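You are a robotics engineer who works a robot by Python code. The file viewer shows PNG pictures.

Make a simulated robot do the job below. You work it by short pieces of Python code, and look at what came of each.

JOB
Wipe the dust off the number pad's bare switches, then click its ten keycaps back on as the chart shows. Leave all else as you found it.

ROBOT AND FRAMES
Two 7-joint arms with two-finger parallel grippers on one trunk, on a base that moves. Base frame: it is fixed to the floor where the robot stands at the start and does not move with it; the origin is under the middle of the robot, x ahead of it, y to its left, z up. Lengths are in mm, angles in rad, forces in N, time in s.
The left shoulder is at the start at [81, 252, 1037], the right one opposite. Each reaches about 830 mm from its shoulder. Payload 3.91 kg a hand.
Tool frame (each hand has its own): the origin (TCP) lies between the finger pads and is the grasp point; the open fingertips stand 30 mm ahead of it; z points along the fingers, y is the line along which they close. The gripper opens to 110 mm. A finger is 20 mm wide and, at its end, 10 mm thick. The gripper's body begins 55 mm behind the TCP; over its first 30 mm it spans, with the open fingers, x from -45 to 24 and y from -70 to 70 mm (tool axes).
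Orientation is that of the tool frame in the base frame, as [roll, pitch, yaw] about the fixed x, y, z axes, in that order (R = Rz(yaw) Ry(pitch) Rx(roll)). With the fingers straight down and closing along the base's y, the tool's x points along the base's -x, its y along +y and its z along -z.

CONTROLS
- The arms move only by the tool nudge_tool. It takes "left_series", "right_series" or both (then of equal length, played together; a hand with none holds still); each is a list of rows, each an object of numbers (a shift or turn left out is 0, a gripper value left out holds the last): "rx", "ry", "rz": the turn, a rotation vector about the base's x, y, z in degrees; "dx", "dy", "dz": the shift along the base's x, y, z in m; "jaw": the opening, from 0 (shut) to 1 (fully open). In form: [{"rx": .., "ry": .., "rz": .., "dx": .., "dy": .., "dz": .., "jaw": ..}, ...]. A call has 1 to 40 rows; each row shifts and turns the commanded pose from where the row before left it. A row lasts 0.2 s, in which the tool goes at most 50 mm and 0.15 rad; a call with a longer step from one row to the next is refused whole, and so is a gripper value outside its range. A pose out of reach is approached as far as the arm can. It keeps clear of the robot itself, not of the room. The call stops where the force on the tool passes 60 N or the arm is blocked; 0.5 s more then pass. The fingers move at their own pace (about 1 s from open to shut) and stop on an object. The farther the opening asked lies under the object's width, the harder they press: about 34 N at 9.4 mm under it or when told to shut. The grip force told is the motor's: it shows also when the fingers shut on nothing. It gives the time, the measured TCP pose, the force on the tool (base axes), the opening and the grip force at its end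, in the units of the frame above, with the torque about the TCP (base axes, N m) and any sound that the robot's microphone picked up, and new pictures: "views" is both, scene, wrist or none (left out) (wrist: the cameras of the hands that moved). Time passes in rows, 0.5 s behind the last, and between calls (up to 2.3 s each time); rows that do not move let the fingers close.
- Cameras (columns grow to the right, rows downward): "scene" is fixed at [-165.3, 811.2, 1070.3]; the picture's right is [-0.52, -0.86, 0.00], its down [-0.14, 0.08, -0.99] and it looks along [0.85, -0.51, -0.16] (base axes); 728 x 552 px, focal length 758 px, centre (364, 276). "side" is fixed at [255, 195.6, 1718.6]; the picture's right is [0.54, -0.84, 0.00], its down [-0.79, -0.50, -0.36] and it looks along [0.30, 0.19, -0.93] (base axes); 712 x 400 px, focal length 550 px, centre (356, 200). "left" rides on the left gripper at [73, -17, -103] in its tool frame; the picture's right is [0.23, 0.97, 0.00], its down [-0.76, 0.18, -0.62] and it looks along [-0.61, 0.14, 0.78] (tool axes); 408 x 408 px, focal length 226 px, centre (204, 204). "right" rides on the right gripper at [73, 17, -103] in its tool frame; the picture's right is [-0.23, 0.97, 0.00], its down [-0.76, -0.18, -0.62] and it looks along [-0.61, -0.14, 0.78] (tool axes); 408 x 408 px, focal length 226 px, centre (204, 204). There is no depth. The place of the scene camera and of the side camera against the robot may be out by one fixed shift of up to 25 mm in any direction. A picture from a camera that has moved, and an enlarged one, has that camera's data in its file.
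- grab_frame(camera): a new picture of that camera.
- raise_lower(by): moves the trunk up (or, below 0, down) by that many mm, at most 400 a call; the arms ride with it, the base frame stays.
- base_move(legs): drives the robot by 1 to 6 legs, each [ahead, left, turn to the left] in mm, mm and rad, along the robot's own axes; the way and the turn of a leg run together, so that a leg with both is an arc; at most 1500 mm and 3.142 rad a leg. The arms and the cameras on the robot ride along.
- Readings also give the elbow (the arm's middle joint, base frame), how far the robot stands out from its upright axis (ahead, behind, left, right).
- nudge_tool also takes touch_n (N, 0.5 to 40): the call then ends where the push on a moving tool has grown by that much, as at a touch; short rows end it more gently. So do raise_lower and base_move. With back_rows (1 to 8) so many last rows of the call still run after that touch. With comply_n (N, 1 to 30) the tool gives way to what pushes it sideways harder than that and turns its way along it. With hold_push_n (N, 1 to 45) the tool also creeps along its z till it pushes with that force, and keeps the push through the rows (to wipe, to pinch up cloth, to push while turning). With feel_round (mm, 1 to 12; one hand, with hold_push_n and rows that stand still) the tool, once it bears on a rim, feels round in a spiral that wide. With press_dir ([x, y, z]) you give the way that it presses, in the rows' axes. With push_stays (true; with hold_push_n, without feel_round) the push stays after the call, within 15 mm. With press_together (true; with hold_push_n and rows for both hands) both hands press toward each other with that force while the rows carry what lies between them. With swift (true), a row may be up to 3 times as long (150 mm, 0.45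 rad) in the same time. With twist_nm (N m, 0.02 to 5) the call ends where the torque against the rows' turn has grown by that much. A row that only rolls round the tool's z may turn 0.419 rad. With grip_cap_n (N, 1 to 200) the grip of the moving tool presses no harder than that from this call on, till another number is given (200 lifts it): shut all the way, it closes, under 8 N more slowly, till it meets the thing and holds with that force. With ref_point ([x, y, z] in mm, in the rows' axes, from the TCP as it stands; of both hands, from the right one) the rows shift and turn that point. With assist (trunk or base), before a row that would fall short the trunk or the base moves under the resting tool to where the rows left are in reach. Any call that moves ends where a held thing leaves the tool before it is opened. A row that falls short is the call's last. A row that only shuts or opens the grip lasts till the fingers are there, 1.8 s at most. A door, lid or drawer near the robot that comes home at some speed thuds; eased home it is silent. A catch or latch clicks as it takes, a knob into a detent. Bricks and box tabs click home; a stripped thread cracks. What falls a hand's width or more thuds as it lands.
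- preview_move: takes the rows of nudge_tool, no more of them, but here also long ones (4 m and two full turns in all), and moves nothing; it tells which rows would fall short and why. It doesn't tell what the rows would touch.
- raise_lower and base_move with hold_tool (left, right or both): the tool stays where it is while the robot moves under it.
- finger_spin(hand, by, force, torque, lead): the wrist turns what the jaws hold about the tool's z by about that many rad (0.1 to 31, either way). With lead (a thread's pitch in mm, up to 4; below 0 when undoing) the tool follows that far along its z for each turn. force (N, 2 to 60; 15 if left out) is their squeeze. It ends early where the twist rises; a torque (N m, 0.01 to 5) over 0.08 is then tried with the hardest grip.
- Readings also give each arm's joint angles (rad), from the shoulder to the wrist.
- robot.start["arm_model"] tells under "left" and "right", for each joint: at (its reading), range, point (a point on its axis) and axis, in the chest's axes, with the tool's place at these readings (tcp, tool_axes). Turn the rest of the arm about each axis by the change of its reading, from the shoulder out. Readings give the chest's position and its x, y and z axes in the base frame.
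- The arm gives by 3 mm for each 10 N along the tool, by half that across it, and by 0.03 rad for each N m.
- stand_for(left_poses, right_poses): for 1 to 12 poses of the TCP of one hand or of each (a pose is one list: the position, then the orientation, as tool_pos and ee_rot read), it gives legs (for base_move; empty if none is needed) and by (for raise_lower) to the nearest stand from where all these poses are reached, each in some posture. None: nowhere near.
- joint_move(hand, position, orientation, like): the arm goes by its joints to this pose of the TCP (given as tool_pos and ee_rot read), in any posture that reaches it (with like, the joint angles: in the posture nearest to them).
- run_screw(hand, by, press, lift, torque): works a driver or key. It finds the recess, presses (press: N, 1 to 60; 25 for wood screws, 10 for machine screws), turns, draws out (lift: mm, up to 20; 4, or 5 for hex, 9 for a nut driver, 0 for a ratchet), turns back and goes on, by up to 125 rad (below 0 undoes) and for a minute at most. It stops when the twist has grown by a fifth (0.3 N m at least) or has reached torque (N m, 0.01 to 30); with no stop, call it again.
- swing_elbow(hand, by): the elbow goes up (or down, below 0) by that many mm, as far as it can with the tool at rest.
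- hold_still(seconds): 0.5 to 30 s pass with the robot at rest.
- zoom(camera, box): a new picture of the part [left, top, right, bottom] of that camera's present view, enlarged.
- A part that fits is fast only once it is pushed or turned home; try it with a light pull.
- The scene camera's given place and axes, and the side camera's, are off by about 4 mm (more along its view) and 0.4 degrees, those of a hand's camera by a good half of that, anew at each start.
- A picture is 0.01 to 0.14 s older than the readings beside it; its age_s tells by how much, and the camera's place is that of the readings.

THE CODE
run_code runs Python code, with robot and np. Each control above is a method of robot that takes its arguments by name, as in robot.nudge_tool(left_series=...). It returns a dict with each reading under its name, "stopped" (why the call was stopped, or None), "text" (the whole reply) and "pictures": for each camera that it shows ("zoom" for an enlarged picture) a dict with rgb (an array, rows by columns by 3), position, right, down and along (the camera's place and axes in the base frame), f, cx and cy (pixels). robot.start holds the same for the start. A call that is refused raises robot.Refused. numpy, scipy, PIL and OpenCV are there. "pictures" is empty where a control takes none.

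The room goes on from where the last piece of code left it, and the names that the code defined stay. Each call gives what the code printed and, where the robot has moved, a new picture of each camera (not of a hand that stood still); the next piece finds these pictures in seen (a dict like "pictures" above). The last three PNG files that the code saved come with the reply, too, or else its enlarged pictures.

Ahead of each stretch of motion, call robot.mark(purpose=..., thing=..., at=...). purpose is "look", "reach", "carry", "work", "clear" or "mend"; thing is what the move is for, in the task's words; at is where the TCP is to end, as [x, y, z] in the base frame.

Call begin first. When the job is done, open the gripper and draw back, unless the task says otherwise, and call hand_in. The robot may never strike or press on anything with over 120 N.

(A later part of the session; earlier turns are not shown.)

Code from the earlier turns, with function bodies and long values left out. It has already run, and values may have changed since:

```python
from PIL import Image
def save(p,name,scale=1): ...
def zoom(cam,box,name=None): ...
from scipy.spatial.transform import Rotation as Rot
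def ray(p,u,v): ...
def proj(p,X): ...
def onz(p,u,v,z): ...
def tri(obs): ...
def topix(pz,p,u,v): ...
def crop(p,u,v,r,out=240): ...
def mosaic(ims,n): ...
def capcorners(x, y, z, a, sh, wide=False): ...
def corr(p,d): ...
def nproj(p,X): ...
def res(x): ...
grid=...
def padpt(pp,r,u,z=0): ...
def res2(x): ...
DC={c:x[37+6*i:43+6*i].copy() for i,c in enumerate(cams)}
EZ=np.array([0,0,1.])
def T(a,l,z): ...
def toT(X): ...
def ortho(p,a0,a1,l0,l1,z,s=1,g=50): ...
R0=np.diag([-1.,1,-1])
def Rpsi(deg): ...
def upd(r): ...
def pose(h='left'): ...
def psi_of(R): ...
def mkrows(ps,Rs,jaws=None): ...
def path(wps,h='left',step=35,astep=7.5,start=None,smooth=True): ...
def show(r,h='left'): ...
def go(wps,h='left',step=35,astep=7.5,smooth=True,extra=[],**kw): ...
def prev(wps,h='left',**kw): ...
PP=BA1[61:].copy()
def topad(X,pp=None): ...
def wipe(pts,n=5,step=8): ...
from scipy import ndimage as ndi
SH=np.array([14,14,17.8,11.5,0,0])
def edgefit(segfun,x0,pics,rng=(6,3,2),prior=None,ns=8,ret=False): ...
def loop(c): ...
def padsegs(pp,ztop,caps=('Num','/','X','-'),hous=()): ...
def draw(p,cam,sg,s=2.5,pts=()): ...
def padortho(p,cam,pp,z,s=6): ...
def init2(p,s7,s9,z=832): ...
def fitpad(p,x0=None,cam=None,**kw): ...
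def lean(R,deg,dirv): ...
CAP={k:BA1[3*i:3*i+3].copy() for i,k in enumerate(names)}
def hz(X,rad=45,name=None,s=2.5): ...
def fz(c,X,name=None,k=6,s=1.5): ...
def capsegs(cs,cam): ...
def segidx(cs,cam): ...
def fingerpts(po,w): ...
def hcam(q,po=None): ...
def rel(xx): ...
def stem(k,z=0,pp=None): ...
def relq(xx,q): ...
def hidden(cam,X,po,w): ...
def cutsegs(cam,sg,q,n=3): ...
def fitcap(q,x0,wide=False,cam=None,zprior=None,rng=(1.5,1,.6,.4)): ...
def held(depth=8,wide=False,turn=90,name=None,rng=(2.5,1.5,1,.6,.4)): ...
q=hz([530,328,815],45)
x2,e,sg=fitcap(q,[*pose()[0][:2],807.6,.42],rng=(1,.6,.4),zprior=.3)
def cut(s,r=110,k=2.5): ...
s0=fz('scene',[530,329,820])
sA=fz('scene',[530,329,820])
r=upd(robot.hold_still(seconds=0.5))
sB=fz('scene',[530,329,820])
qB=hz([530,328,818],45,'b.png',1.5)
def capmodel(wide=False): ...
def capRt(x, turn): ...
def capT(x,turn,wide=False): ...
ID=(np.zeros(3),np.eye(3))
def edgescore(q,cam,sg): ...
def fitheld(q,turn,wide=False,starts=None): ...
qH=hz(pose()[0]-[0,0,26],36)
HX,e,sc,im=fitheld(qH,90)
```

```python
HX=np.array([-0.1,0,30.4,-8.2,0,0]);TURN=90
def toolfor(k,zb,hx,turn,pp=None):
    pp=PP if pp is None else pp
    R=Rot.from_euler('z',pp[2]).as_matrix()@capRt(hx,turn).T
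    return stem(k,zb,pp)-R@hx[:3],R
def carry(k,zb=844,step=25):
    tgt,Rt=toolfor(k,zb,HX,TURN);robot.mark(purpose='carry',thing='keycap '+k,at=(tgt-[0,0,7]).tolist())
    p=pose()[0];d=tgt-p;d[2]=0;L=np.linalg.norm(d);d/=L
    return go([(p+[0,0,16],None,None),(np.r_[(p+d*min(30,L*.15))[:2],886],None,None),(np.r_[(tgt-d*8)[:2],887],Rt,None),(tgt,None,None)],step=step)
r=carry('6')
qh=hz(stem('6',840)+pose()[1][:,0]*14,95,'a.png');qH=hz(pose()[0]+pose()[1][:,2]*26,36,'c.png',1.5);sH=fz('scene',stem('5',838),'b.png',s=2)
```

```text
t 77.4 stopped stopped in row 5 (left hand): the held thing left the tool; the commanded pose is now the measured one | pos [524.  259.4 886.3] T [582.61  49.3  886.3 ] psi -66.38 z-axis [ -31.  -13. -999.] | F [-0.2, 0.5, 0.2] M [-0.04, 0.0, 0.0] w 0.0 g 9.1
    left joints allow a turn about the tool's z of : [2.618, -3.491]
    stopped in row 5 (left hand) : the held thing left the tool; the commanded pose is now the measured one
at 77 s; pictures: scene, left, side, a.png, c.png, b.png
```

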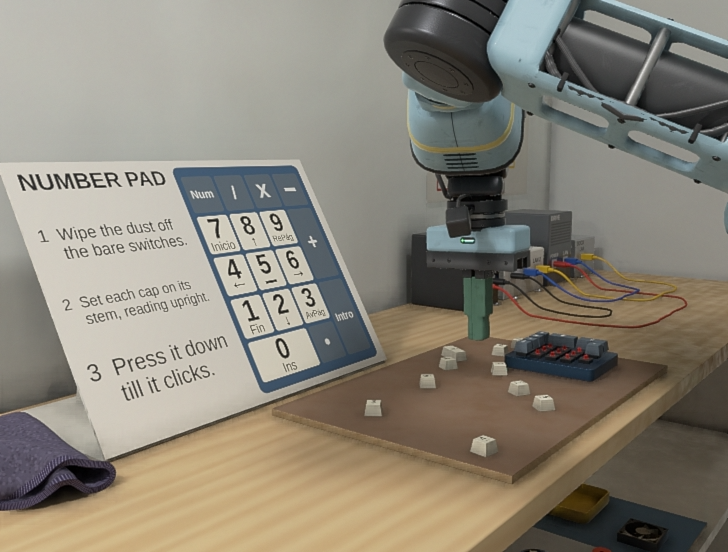

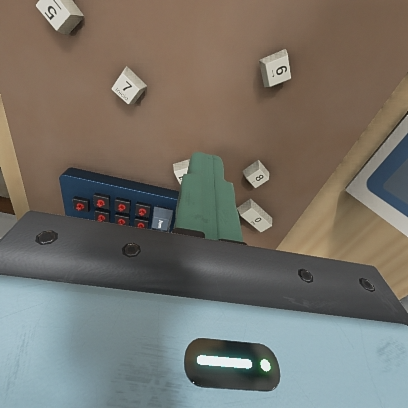

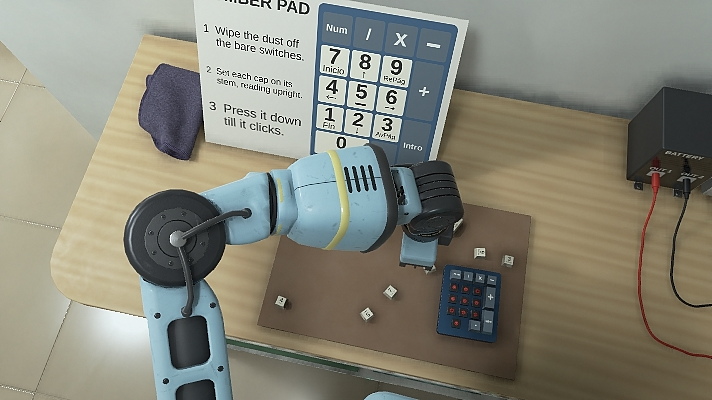

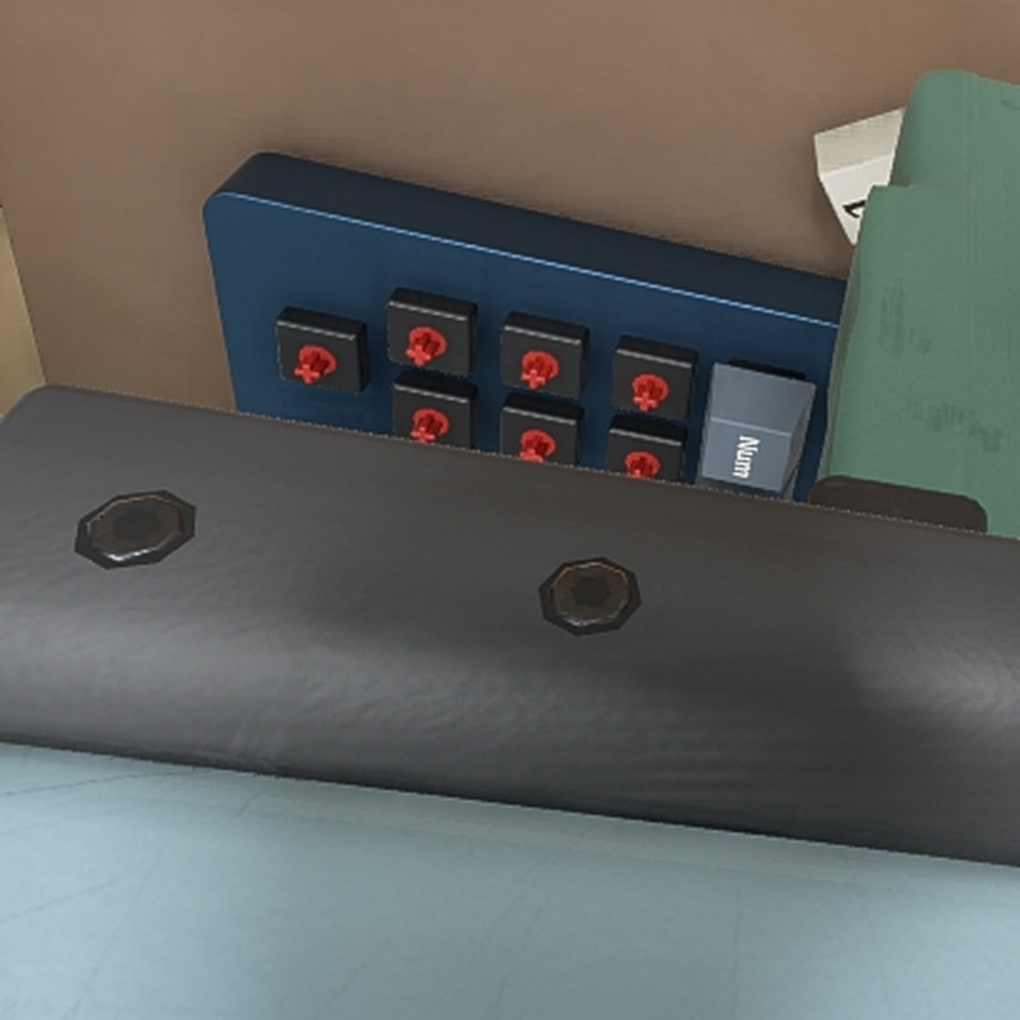

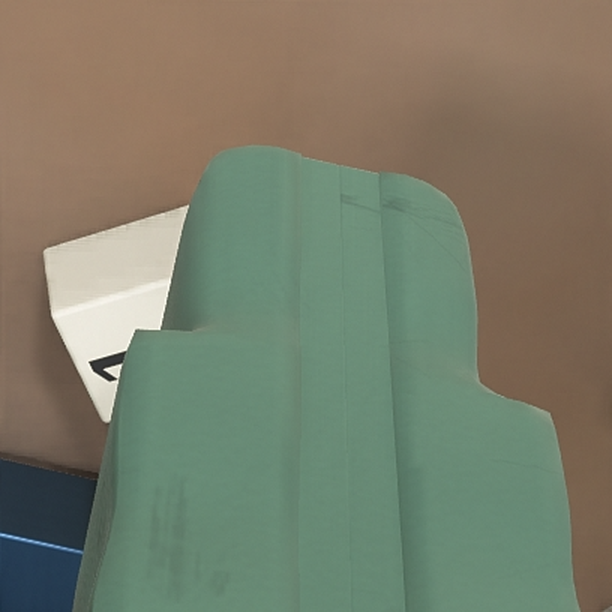

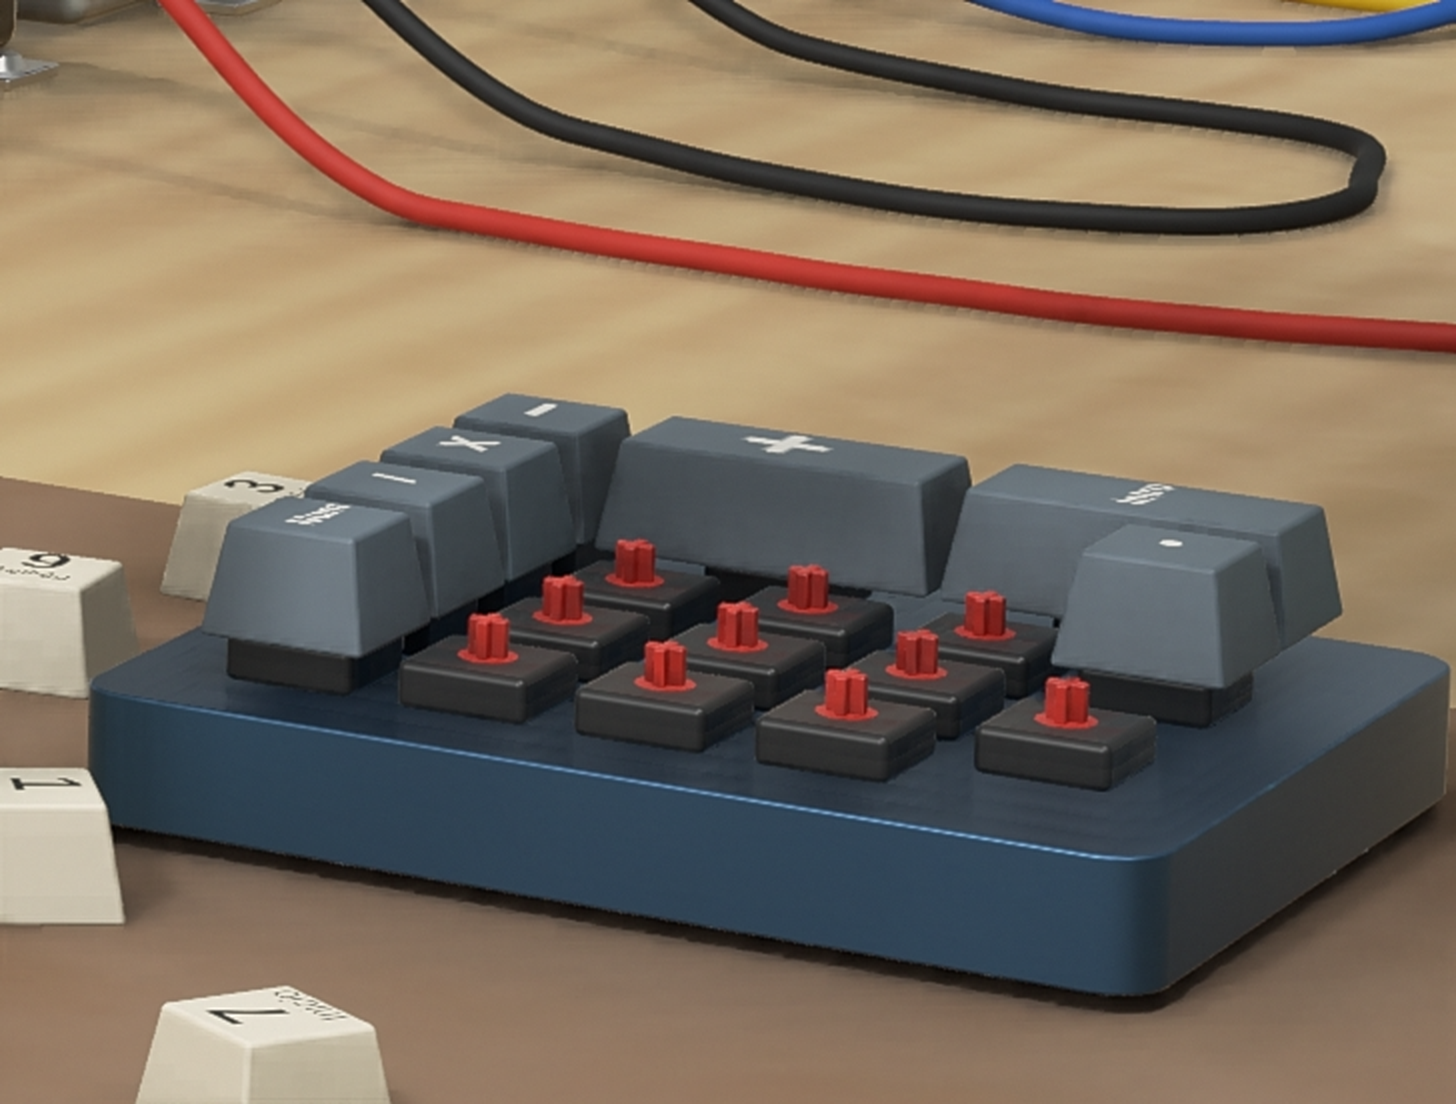

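```python
def findcap(k,X0=None,name=None,span=3):
    c=CAP[k] if X0 is None else X0;wide=k=='0'
    q=hz([c[0],c[1],813],58 if wide else 42);cam=hcam(q);best=[]
    x0=np.array([c[0],c[1],807.8,c[2]])
    idx=segidx(capcorners(*x0,SH,wide),cam);cut_=cutsegs(cam,capcorners(*x0,SH,wide)[idx],q)
    for dx in np.arange(-span,span+.1,.4):
        for dy in np.arange(-span,span+.1,.4):
            for da in ((0,) if span<=3 else np.arange(-.2,.21,.04)):
                x=x0+[dx,dy,0,da];best.append((edgescore(q,cam,cut_(capcorners(*x,SH,wide)[idx])),x))
    x=max(best,key=lambda t:t[0])[1]
    xx,e,sg=fitcap(q,x,wide,zprior=.7,rng=(.7,.5,.35))
    print('cap',k,xx[:3],'head %.2f'%np.degrees(xx[3]),'err %.3f'%e)
    if name: Image.fromarray(draw(q,cam,sg,1.5)).save(name)
    return xx,q
X=onz(hcam(dict(seen['left'],pose=pose())),277,71,819.3);print(X)
xx,q=findcap('6',[X[0],X[1],.45],'a.png',span=3.2)
```

```text
[529.52 327.69 819.3 ]
cap 6 [528.71 326.46 810.15] head 39.24 err 0.045
at 77 s; pictures: a.png
```

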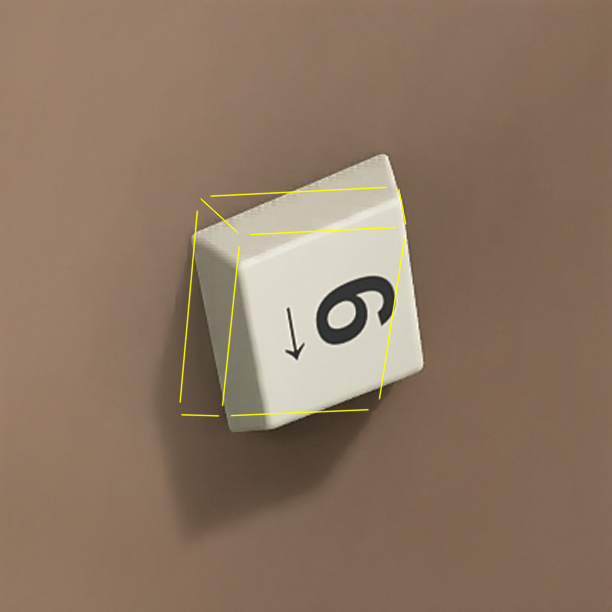

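```python
xx,q=findcap('6',[529,326.5,np.radians(58)],'c.png',span=3.2)
CAP['6']=np.array([xx[0],xx[1],xx[3]])
PITCH=14
def Rgrip(psi,pitch=None):
    pitch=PITCH if pitch is None else pitch
    R=Rpsi(psi)@Rot.from_euler('y',-pitch,degrees=True).as_matrix()
    return R
R=Rgrip(np.degrees(xx[3])-90);print('tool x z-comp (should be <0)',R[2,0])
CORNER=np.array([10,0,30.])
ZTOP=819.2
tgt=np.array([xx[0],xx[1],ZTOP-5.5])-R@CORNER
if abs(np.degrees(xx[3])-58)<12 and R[2,0]<0:
    robot.mark(purpose='mend',thing='keycap 6',at=tgt.tolist())
    r=go([(tgt+[0,0,22],R,25),(tgt,None,None)],step=20,grip_cap_n=200)
    xx,q=findcap('6',name='a.png');p,R=pose();print('corner - cap top',p+R@CORNER-(xx[:3]+[0,0,11.5]))
    s=fz('scene',[530,329,820],'b.png')
```

```text
cap 6 [530.2  328.   808.65] head 57.83 err 0.034
tool x z-comp (should be <0) -0.2419218955996677
t 79.4 stopped None | pos [530.4 325.6 844.8] T [612.83 108.55 844.8 ] psi -32.01 z-axis [ 205. -131. -970.] | F [-0.2, 0.2, -0.4] M [0.0, 0.01, 0.04] w 25.0 g 0.0
    left joints allow a turn about the tool's z of : [3.142, -3.142]
cap 6 [528.91 327.19 807.57] head 57.83 err 0.035
corner - cap top [-0.58 -0.39 -5.8 ]
at 79 s; pictures: scene, left, side, c.png, a.png, b.png
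```

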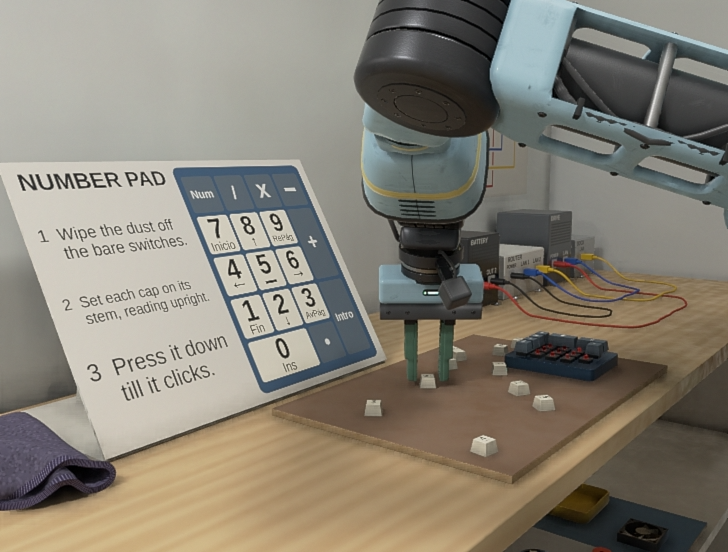

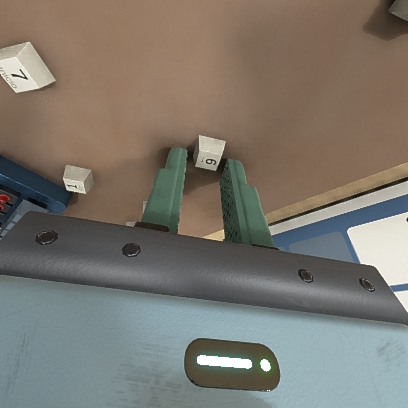

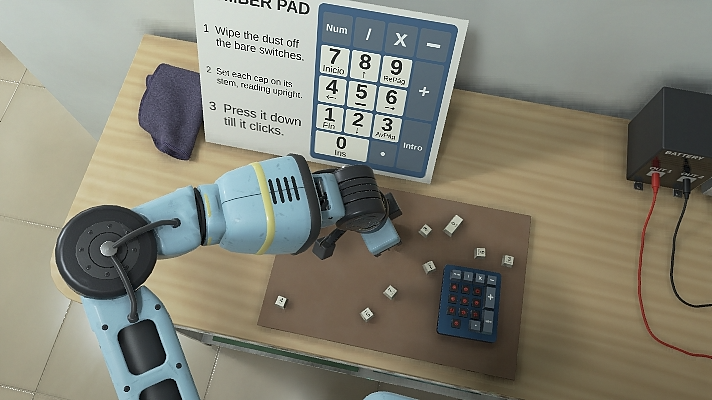

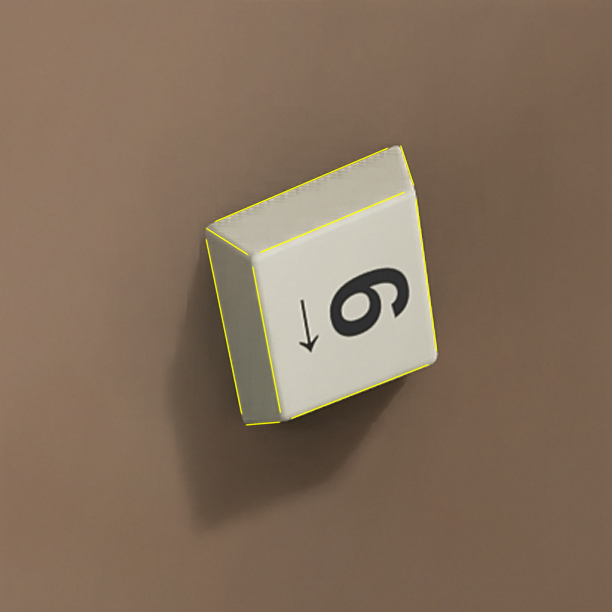

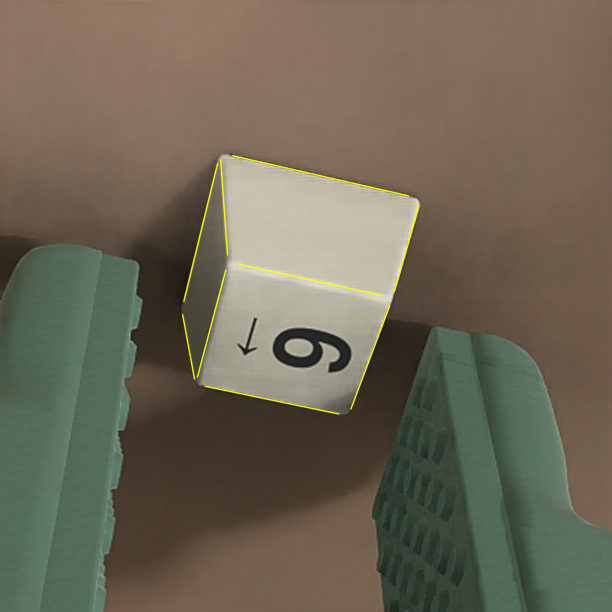

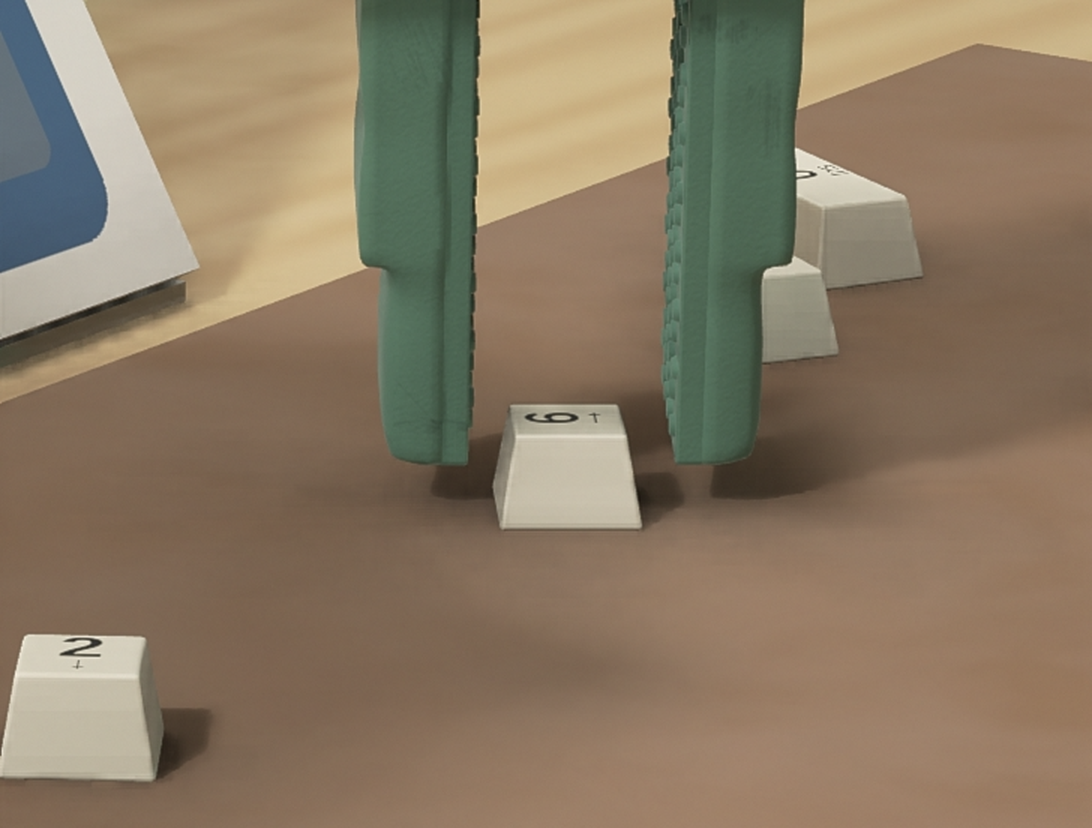

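```python
r=upd(robot.nudge_tool(left_series=[{'jaw':14.2/110}]));show(r)
s0=fz('scene',[530,329,820])
r=upd(robot.nudge_tool(left_series=[{'dz':0.002},{'dz':0.002}]));show(r)
sA=fz('scene',[530,329,820]);qB=hz([530,328,818],40,'b.png',1.5)
Image.fromarray(np.hstack([cut(s0),cut(sA)])).save('a.png')
```

```text
t 80.0 stopped None | pos [530.6 325.4 844.8] T [612.94 108.29 844.8 ] psi -32.01 z-axis [ 205. -131. -970.] | F [-0.4, 0.8, -0.2] M [0.0, 0.01, 0.01] w 15.3 g 4.6
    left_mean force : [0.24, 0.06, -0.17]
    right_mean force : [-0.03, -0.16, 0.24]
    left joints allow a turn about the tool's z of : [3.142, -3.142]
t 80.7 stopped None | pos [530.4 326.7 848.3] T [613.23 109.58 848.3 ] psi -32.01 z-axis [ 205. -131. -970.] | F [-0.1, 0.8, 0.2] M [-0.01, 0.04, 0.0] w 15.3 g 5.0
    left joints allow a turn about the tool's z of : [3.142, -3.142]
at 81 s; pictures: scene, left, side, b.png, a.png
```

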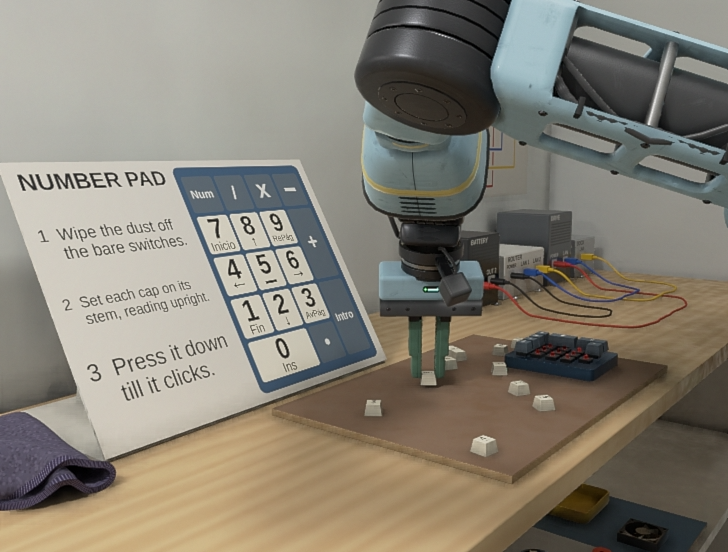

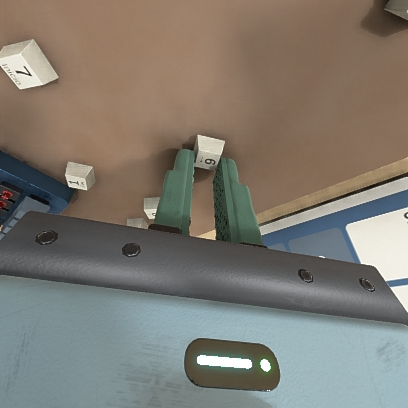

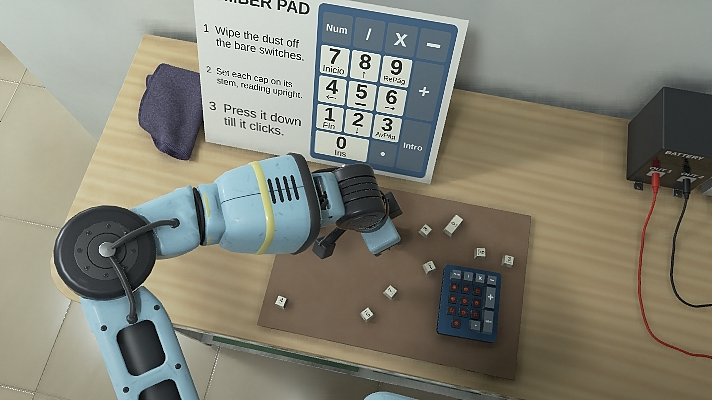

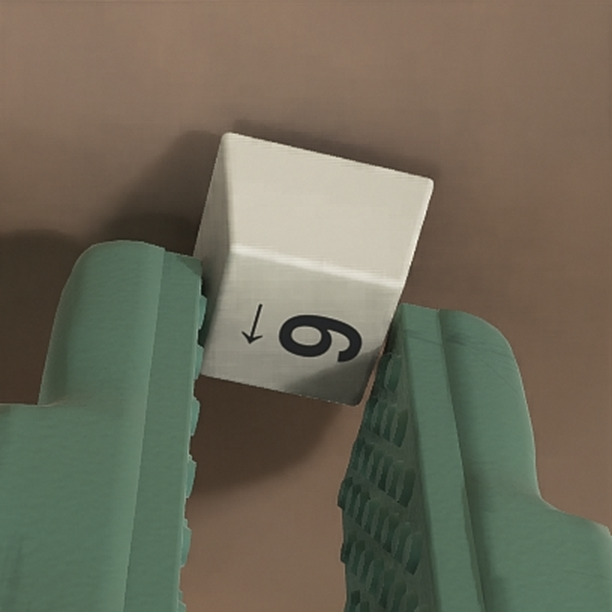

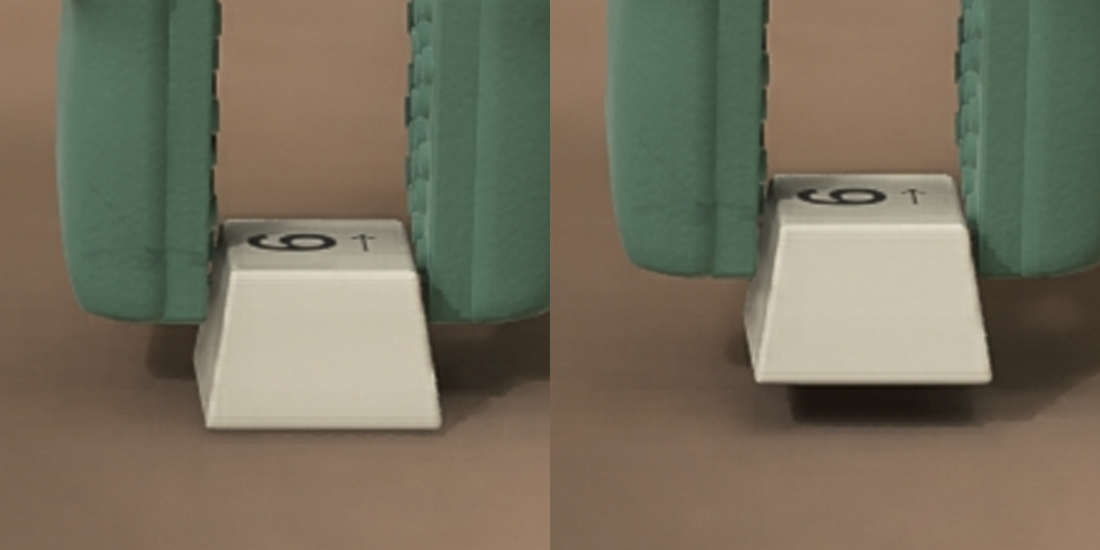

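```python
def hx_nom(depth,pitch=None):
    pitch=PITCH if pitch is None else pitch
    R=Rgrip(0,pitch);return np.r_[CORNER+R.T@[0,0,depth-11.5],0,pitch,0]
def silidx(cs,cam):
    o=cam['position'];cen=cs.mean(0);vis=[]
    for i in range(4):
        j=(i+1)%4;n=np.cross(cs[j]-cs[i],cs[4+i]-cs[i]);n*=np.sign(n@(cs[i]-cen));n/=np.linalg.norm(n)
        d=o-cs[i];vis.append(n@d/np.linalg.norm(d)>0)
    idx=[]
    for i in range(4):
        j=(i+1)%4;idx.append((4+i,4+j) if vis[i] else (i,j))
        if vis[i]!=vis[i-1]: idx.append((i,4+i))
    return np.array(idx)
def fitheld(q,x0,turn,wide=False):
    cam=hcam(q,ID);qq=dict(pose=ID,w=q['w']);best=None;x0=np.array(x0,float)
    pr=lambda x:(x-x0)/[2,.3,.5,1,1,1.5]
    for d in([0,0],[1,0],[-1,0],[2,0],[-2,0]):
        xx=x0+[d[0],0,0,0,d[1],0]
        for fn,rg in((segidx,(.8,.5)),(silidx,(.4,.25))):
            idx=fn(capT(xx,turn,wide),cam);cut_=cutsegs(cam,capT(xx,turn,wide)[idx],qq)
            f=lambda x:[(cam,cut_(capT(x,turn,wide)[idx]))]
            xx,e=edgefit(f,xx,[q],rng=rg,ns=4,prior=pr)
        sc=edgescore(q,cam,f(xx)[0][1])
        if best is None or sc>best[0]: best=(sc,xx,e)
    cs=capT(best[1],turn,wide)
    return best[1],best[2],draw(q,cam,cs[segidx(cs,cam)],1.5)
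TURN=90;qH=hz(pose()[0]+pose()[1]@CORNER,36)
HX,e,im=fitheld(qH,hx_nom(5.8),TURN);print(hx_nom(5.8),HX,e);Image.fromarray(im).save('c.png')
HX[3:5]=[0,PITCH]
def carry(k,zb=841,step=25):
    tgt,Rt=toolfor(k,zb,HX,TURN);robot.mark(purpose='carry',thing='keycap '+k,at=(tgt-[0,0,zb-831]).tolist())
    p=pose()[0];d=tgt-p;d[2]=0;L=np.linalg.norm(d);d/=L;zt=tgt[2]-zb+853
    return go([(p+[0,0,18],None,None),(np.r_[(p+d*min(30,L*.12))[:2],zt],None,None),(np.r_[(tgt-d*2)[:2],zt],Rt,None),(tgt,None,None)],step=step)
r=carry('6',843)
qh=hz(stem('6',835)+pose()[1][:,0]*8,80,'a.png');qH=hz(pose()[0]+pose()[1]@CORNER,36);sH=fz('scene',stem('5',838),'b.png',s=2)
```

```text
[11.38  0.   35.53  0.   14.    0.  ] [11.24  0.02 35.27  0.19 14.33  0.48] 0.016086267488133216
t 83.4 stopped None | pos [512.3 128.7 880.9] T [523.82 -68.01 880.9 ] psi -66.61 z-axis [  92. -226. -970.] | F [1.0, -0.9, -0.1] M [-0.02, 0.0, 0.01] w 15.3 g 4.7
    left joints allow a turn about the tool's z of : [2.967, -2.967]
at 83 s; pictures: scene, left, side, c.png, a.png, b.png
```

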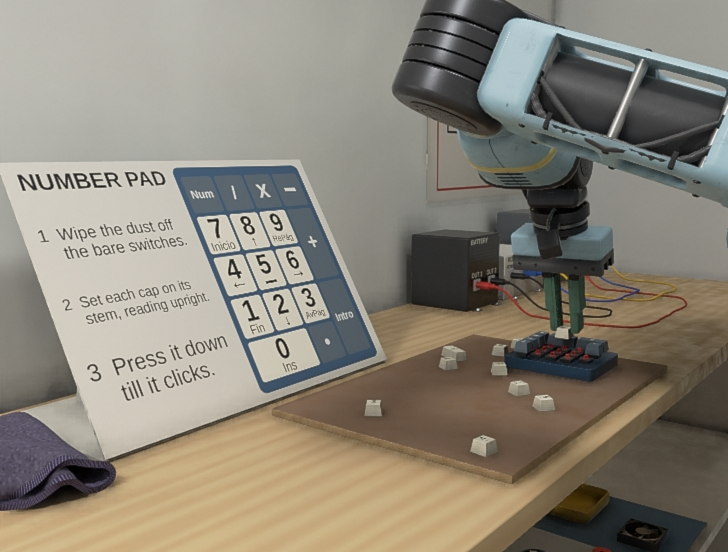

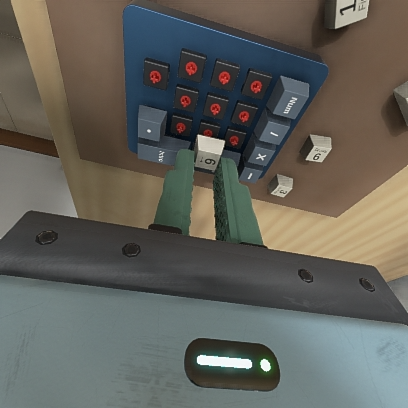

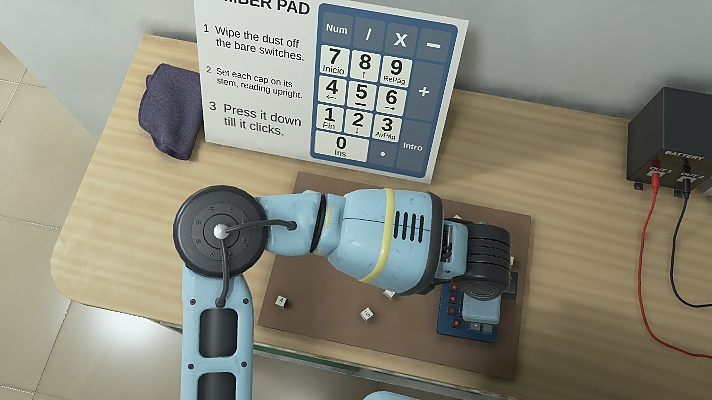

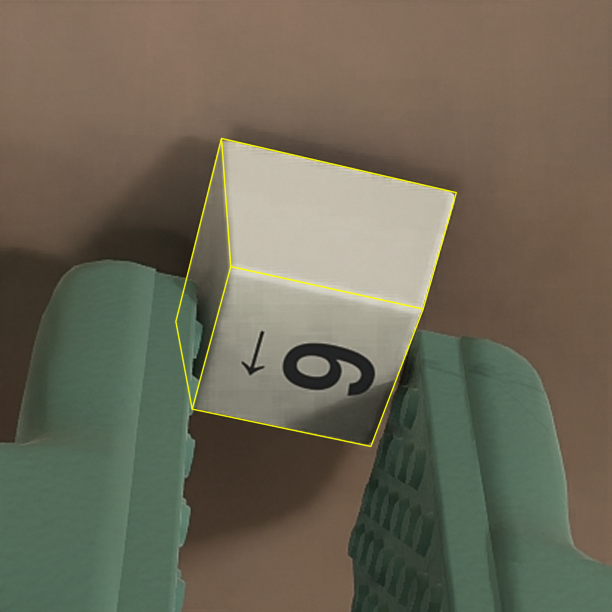

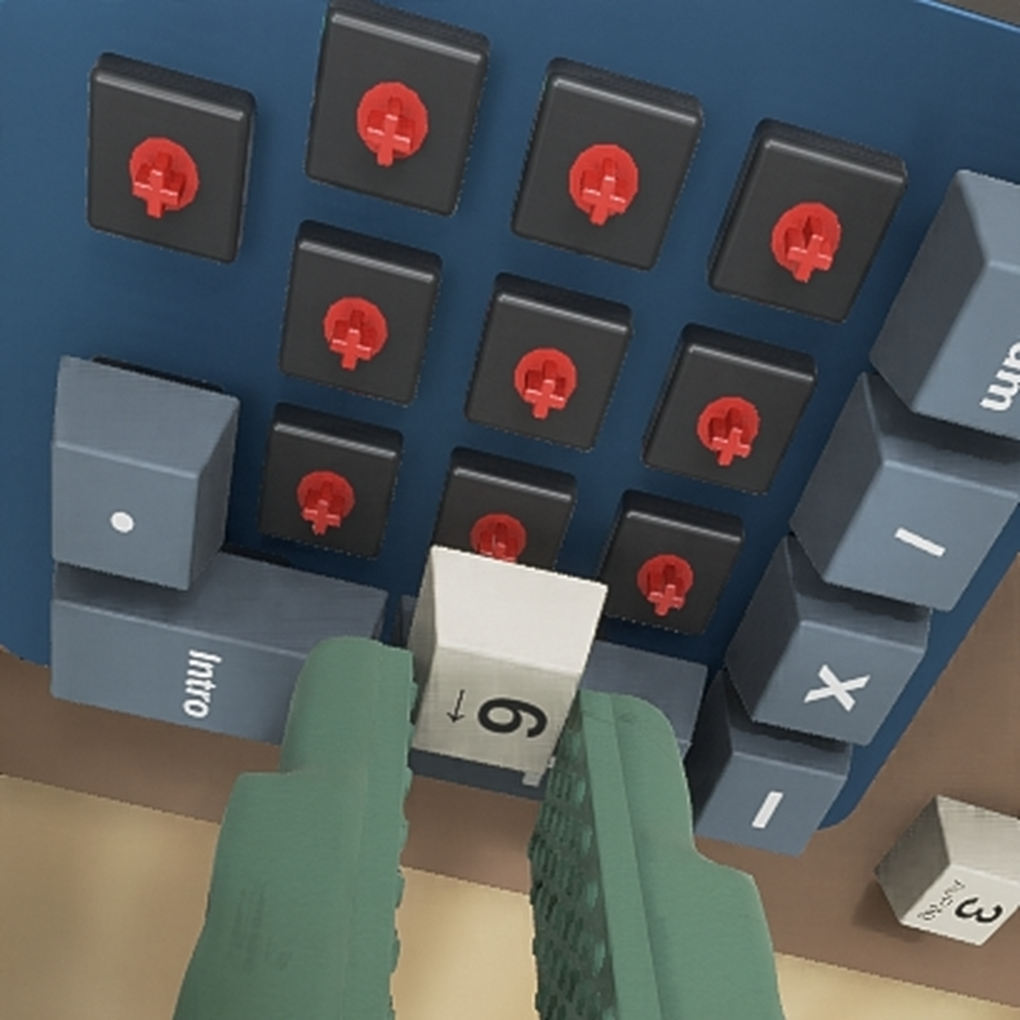

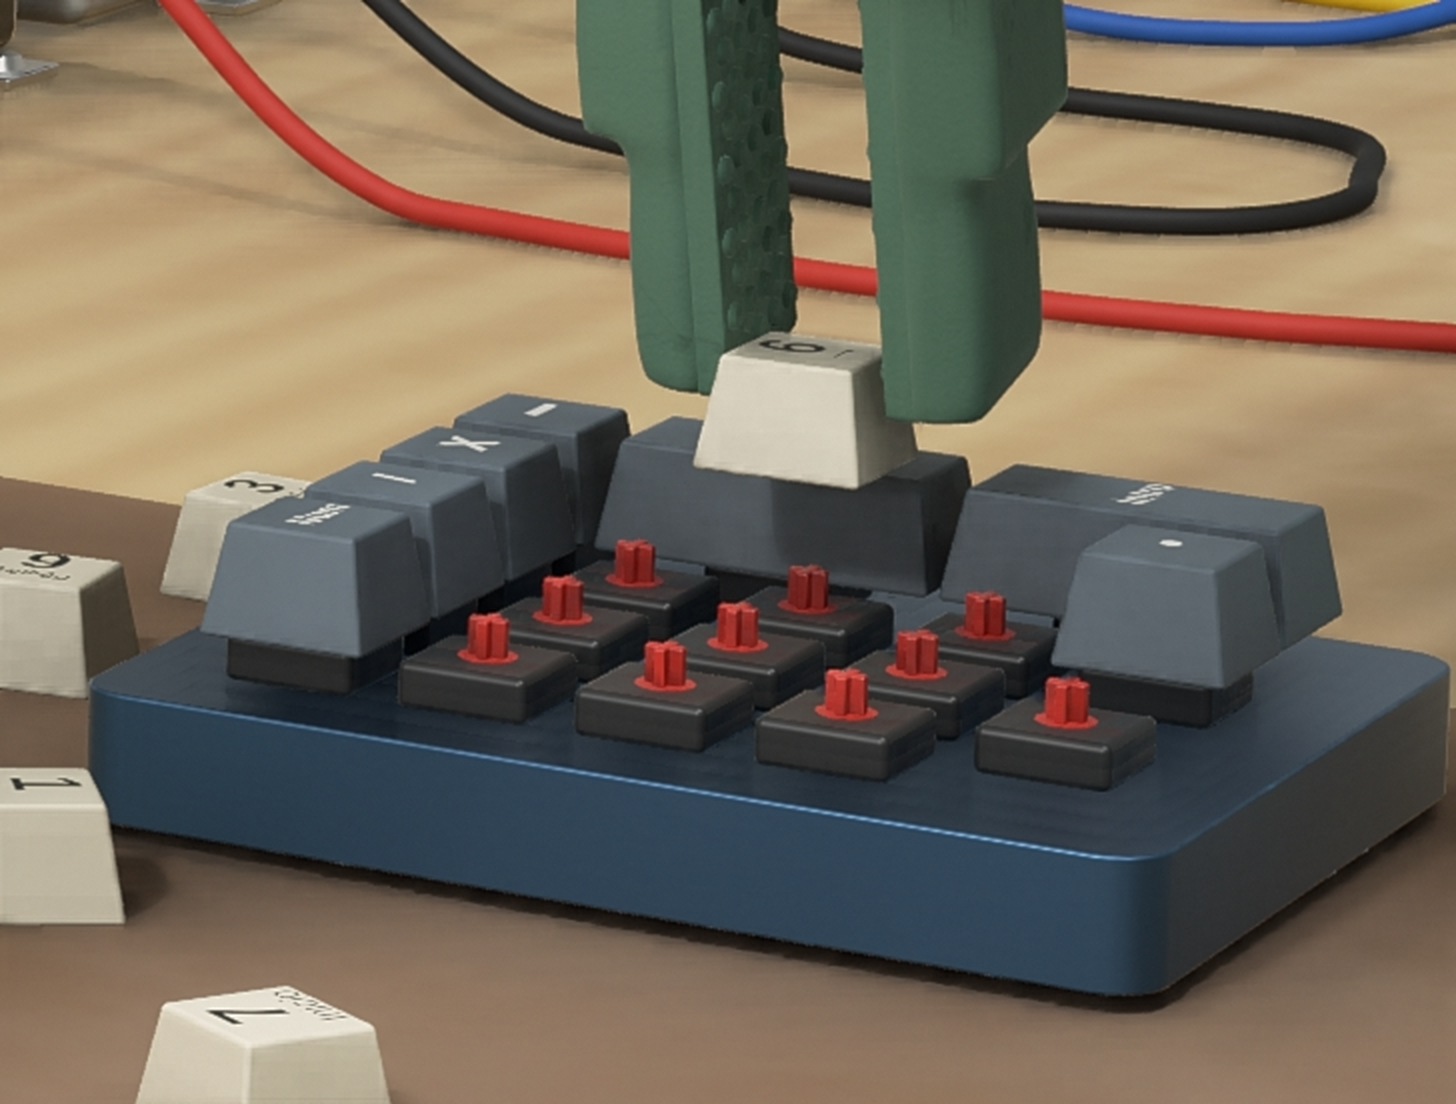

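```python
ZB=828.55
def seat(k): return np.array([grid[k][1]*19.05,-grid[k][0]*19.05,ZB])
FIXED={k:capmodel()+seat(k) for k in('Num','/','X','-','.')}
FIXED['+']=capcorners(9.525,-38.1,ZB,np.pi/2,SH,True);FIXED['In']=capcorners(-28.575,-38.1,ZB,np.pi/2,SH,True)
PLACED=[]
def planes(cs):
    cen=cs.mean(0);out=[]
    for f in[(0,1,2),(4,5,6)]+[(i,(i+1)%4,4+i) for i in range(4)]:
        n=np.cross(cs[f[1]]-cs[f[0]],cs[f[2]]-cs[f[0]]);n/=np.linalg.norm(n);n*=np.sign(n@(cs[f[0]]-cen));out.append(np.r_[n,n@cs[f[0]]])
    return np.array(out)
def occl(X,o,pl,m=0.5):
    D=o-X;a=D@pl[:,:3].T;b=pl[:,3]+m-X@pl[:,:3].T
    with np.errstate(divide='ignore',invalid='ignore'): t=b/a
    t0=np.maximum(np.where(a<0,t,-np.inf).max(1),0);t1=np.minimum(np.where(a>0,t,np.inf).min(1),1)
    return t0<t1
def box(x0,x1,y0,y1,z0,z1): return np.array([[x0,y0,z1],[x1,y0,z1],[x1,y1,z1],[x0,y1,z1],[x0,y0,z0],[x1,y0,z0],[x1,y1,z0],[x0,y1,z0]],float)
def handsolids(po,w):
    B=[box(-10.3,10.3,s*w/2,s*(w/2+10.5),8,30.3) for s in(1,-1)]+[box(-10.5,10.5,s*w/2,s*(w/2+15.5),-55,8) for s in(1,-1)]+[box(-24,24,-70,70,-120,-55)]
    return [b@po[1].T+po[0] for b in B]
def topadcam(cam,x):
    Rm=Rot.from_euler('z',x[2]).as_matrix();t=np.array([x[0],x[1],x[3]]);c=dict(cam)
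    c['position']=Rm.T@(cam['position']-t)
    for a in('right','down','along'):c[a]=Rm.T@cam[a]
    c['pose']=(Rm.T@(cam['pose'][0]-t),Rm.T@cam['pose'][1]);return c
def vissegs(cs,cam,others,n=3):
    idx=silidx(cs,cam);out=[]
    for i,(a,b) in enumerate(idx):
        for j in range(n): out.append((a,b,.07+.86*j/n,.07+.86*(j+1)/n))
    out=np.array(out);A=out[:,0].astype(int);B=out[:,1].astype(int);T_=out[:,2:]
    f=lambda c,k=slice(None):c[A[k]][:,None]+(c[B[k]]-c[A[k]])[:,None]*T_[k][:,:,None]
    sg=f(cs);ok=np.ones(len(sg),bool)
    for o in others:
        pl=planes(o)
        for X in(sg[:,0],sg[:,1],sg.mean(1)): ok&=~occl(X,cam['position'],pl)
    uv=proj(cam,sg.mean(1));H,W_=cam['rgb'].shape[:2];ok&=(uv[:,0]>6)&(uv[:,1]>6)&(uv[:,0]<W_-6)&(uv[:,1]<H-6)
    return lambda c:f(c,ok)
def solids(): 
    d=dict(FIXED);d.update({k:capmodel(k=='0')+seat(k) for k in PLACED});return d
def locate(q,cam,x0,extra_tool=(),extra_pad=(),prior=(3,3,.02,2),span=2.4):
    x0=np.array(x0,float);x=x0.copy();So=solids()
    for it in range(2):
        c=topadcam(cam,x);oth=handsolids(c['pose'],q['w'])+[e@c['pose'][1].T+c['pose'][0] for e in extra_tool]+list(extra_pad)
        sg=np.concatenate([vissegs(cs,c,oth+[v for j,v in So.items() if j!=k])(cs) for k,cs in So.items()])
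        if it==0:
            g=np.arange(-span,span+.01,.3)
            x=max((x+[a,b,0,0] for a in g for b in g),key=lambda y:edgescore(q,topadcam(cam,y),sg))
        x,e=edgefit(lambda y:[(topadcam(cam,y),sg)],x,[q],rng=(.8,.5) if it==0 else (.5,.35),ns=3,prior=lambda y:(y-x0)/prior)
    return x,e,topadcam(cam,x),sg
def capP(y,wide): return capmodel(wide)@Rot.from_rotvec(y[3:],degrees=True).as_matrix().T+y[:3]
PS=np.array([502.3,146.75,np.radians(22.7),0])
def measure(k,qh=None,qH=None,sH=None,y0=None,use_scene=True):
    """pose of cap k against its seat, in pad axes (up,left,z, rotvec deg)"""
    global PS,HX,LASTM
    wide=k=='0';p,R=pose();isheld=y0 is None
    if qh is None:
        qh=hz(padpt(PP,9,0,835),115);sH=fz('scene',padpt(PP,5,0,838))
        qH=hz(p+R@CORNER if isheld else stem(k,835),52 if wide else 36)
    if isheld: HX,e,_=fitheld(qH,HX,TURN,wide);kw=dict(extra_tool=[capT(HX,TURN,wide)])
    else: y0=np.r_[seat(k),0,0,0]+y0;kw=dict(extra_pad=[capP(y0,wide)])
    xh,eh,ch,sgh=locate(qh,hcam(qh),np.r_[PP[:3],0],**kw)
    xs,es,cs_,sgs=locate(sH,corr(sH,DC['scene']),PS,prior=(.5,.5,.01,.3),span=.9,**kw)
    cH=topadcam(hcam(qH),xh);tp,tR=cH['pose']
    if isheld: y0=np.r_[tp+tR@HX[:3],Rot.from_matrix(tR@capRt(HX,TURN)).as_rotvec(degrees=True)]
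    oth=handsolids(cH['pose'],qH['w'])+[v for j,v in solids().items() if j!=k];y=y0.copy()
    for rg in((.9,.6),(.4,.3)):
        f1=vissegs(capP(y,wide),cH,oth);f2=vissegs(capP(y,wide),cs_,oth)
        V=[(c,f,q) for c,f,q in[(cH,f1,qH),(cs_,f2,sH)][:2 if use_scene else 1] if len(f(capP(y,wide)))]
        y,e=edgefit(lambda y:[(c,f(capP(y,wide))) for c,f,q in V],y,[v[2] for v in V],rng=rg,ns=4,prior=lambda y:(y-y0)/[1,1,1,2,2,2])
    d=y-np.r_[seat(k),0,0,0]
    print(f'{k}: off(up,left,z)',d[:3],'tilt/yaw',d[3:],'| hand only',(y0-np.r_[seat(k),0,0,0]),'| errs %.3f %.3f %.3f'%(eh,es,e))
    print('   pad hand',xh[[0,1,3]],'%.2f'%np.degrees(xh[2]),'scene',xs[[0,1,3]],'%.2f'%np.degrees(xs[2]),'HX',HX,'corner vs seat',tp+tR@CORNER-seat(k))
    cs=capP(y,wide);u,v=proj(cs_,cs.mean(0))*4
    a=draw(qh,ch,sgh,1.5);b=draw(qH,cH,f1(cs),1.5);c=draw(sH,cs_,np.concatenate([sgs,f2(cs)]),4)
    u=int(np.clip(u,306,c.shape[1]-306));v=int(np.clip(v,306,c.shape[0]-306))
    Image.fromarray(np.hstack([a,b,c[v-306:v+306,u-306:u+306]])).save('m.png')
    LASTM=dict(d=d,xh=xh,xs=xs,tool=(tp,tR),sH=sH,qH=qH,qh=qh);return d
import time;t0=time.time()
d=measure('6');print(time.time()-t0)
```

```text
6: off(up,left,z) [ 1.09 -0.82 15.09] tilt/yaw [-0.09  0.11  0.42] | hand only [ 0.99 -0.58 15.35  0.24  0.38  0.24] | errs 0.018 0.035 0.027
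   pad hand [502.73 148.55   0.08] 22.61 scene [501.39 147.48   0.2 ] 22.77 HX [11.3   0.01 35.22  0.12 14.34  0.44] corner vs seat [ 1.   -0.57 20.73]
4.451620817184448
at 83 s; pictures: m.png
```

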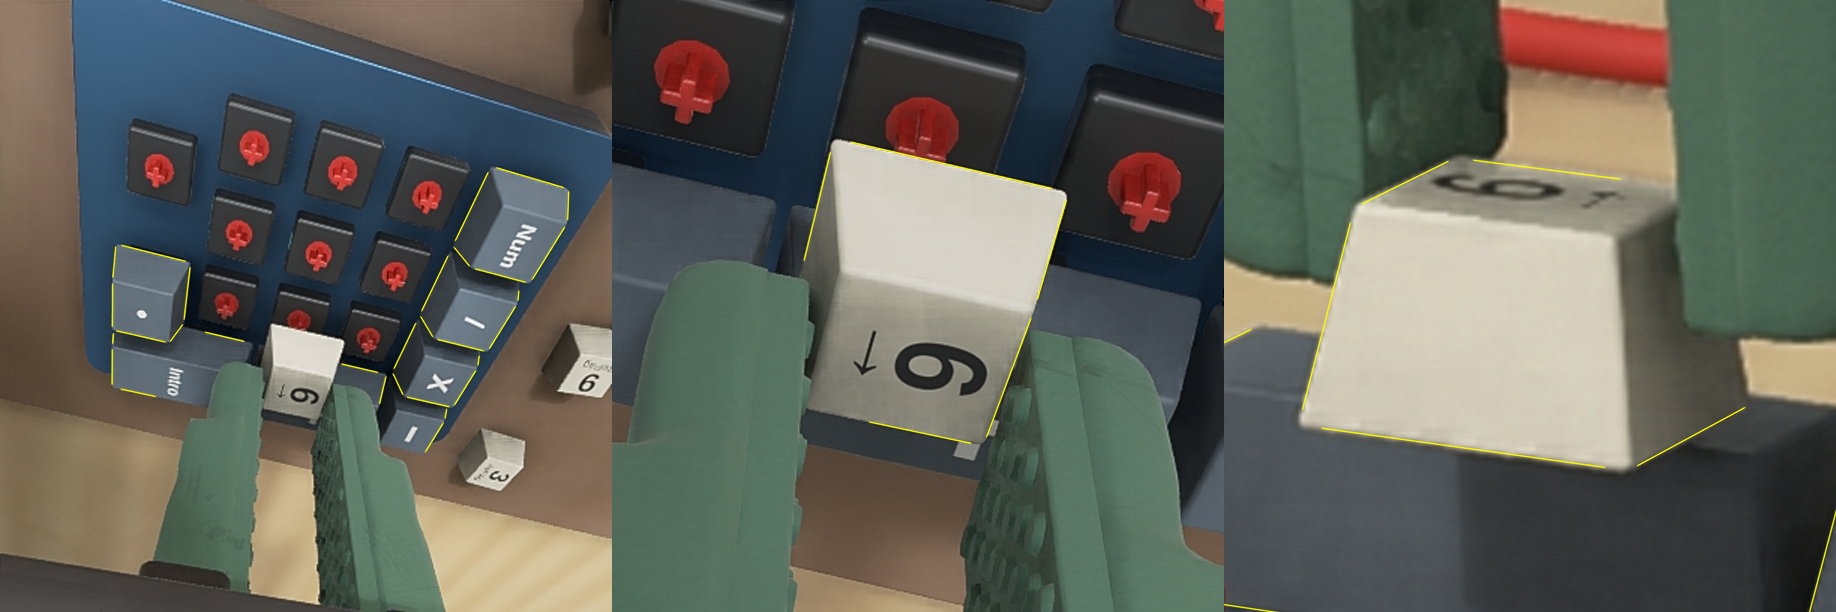

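```python
PS=LASTM['xs'].copy();PP[:3]=[502.8,148.3,np.radians(22.65)]
def padvec(v): return Rot.from_euler('z',PP[2]).as_matrix()@np.array(v,float)
def shift(v,rot=(0,0,0),n=2,lat_first=True,jaw=None,**kw):
    """shift v (pad axes, mm) and turn rot (pad axes, deg) about the pads' corner"""
    p,R=pose();Q=Rot.from_rotvec(padvec(rot),degrees=True).as_matrix()
    lat=padvec([v[0],v[1],0])+R@CORNER-Q@R@CORNER
    ps=[p];Rs=[R];m=max(n-1,1) if lat_first else n
    for i in range(1,n+1):
        t=min(i/m,1);ps.append(p+lat*t+EZ*v[2]*i/n);Rs.append(Rot.from_rotvec(padvec(rot)*t,degrees=True).as_matrix()@R)
    rows=mkrows(ps,Rs,None if jaw is None else [jaw]*(n+1))
    r=upd(robot.nudge_tool(left_series=rows,**kw));show(r);return r
shift([-d[0],-d[1]-.1,5.2-d[2]],rot=(0,0,-d[5]),n=3)
d=measure('6')
```

```text
t 84.4 stopped None | pos [511.4 128.7 871. ] T [522.98 -67.68 871.  ] psi -67.07 z-axis [  89. -226. -970.] | F [-0.2, -0.5, -0.3] M [0.0, 0.01, 0.01] w 15.3 g 4.8
    left joints allow a turn about the tool's z of : [2.967, -2.967]
6: off(up,left,z) [-0.03 -0.53  4.82] tilt/yaw [-0.08 -0.04 -0.  ] | hand only [-0.16 -0.24  5.1   0.56  0.45 -0.21] | errs 0.017 0.034 0.018
   pad hand [503.02 148.74   0.42] 22.59 scene [501.43 147.4    0.17] 22.79 HX [11.32  0.01 35.23  0.2  14.6   0.45] corner vs seat [-0.14 -0.25 10.5 ]
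at 84 s; pictures: scene, left, side, m.png
```

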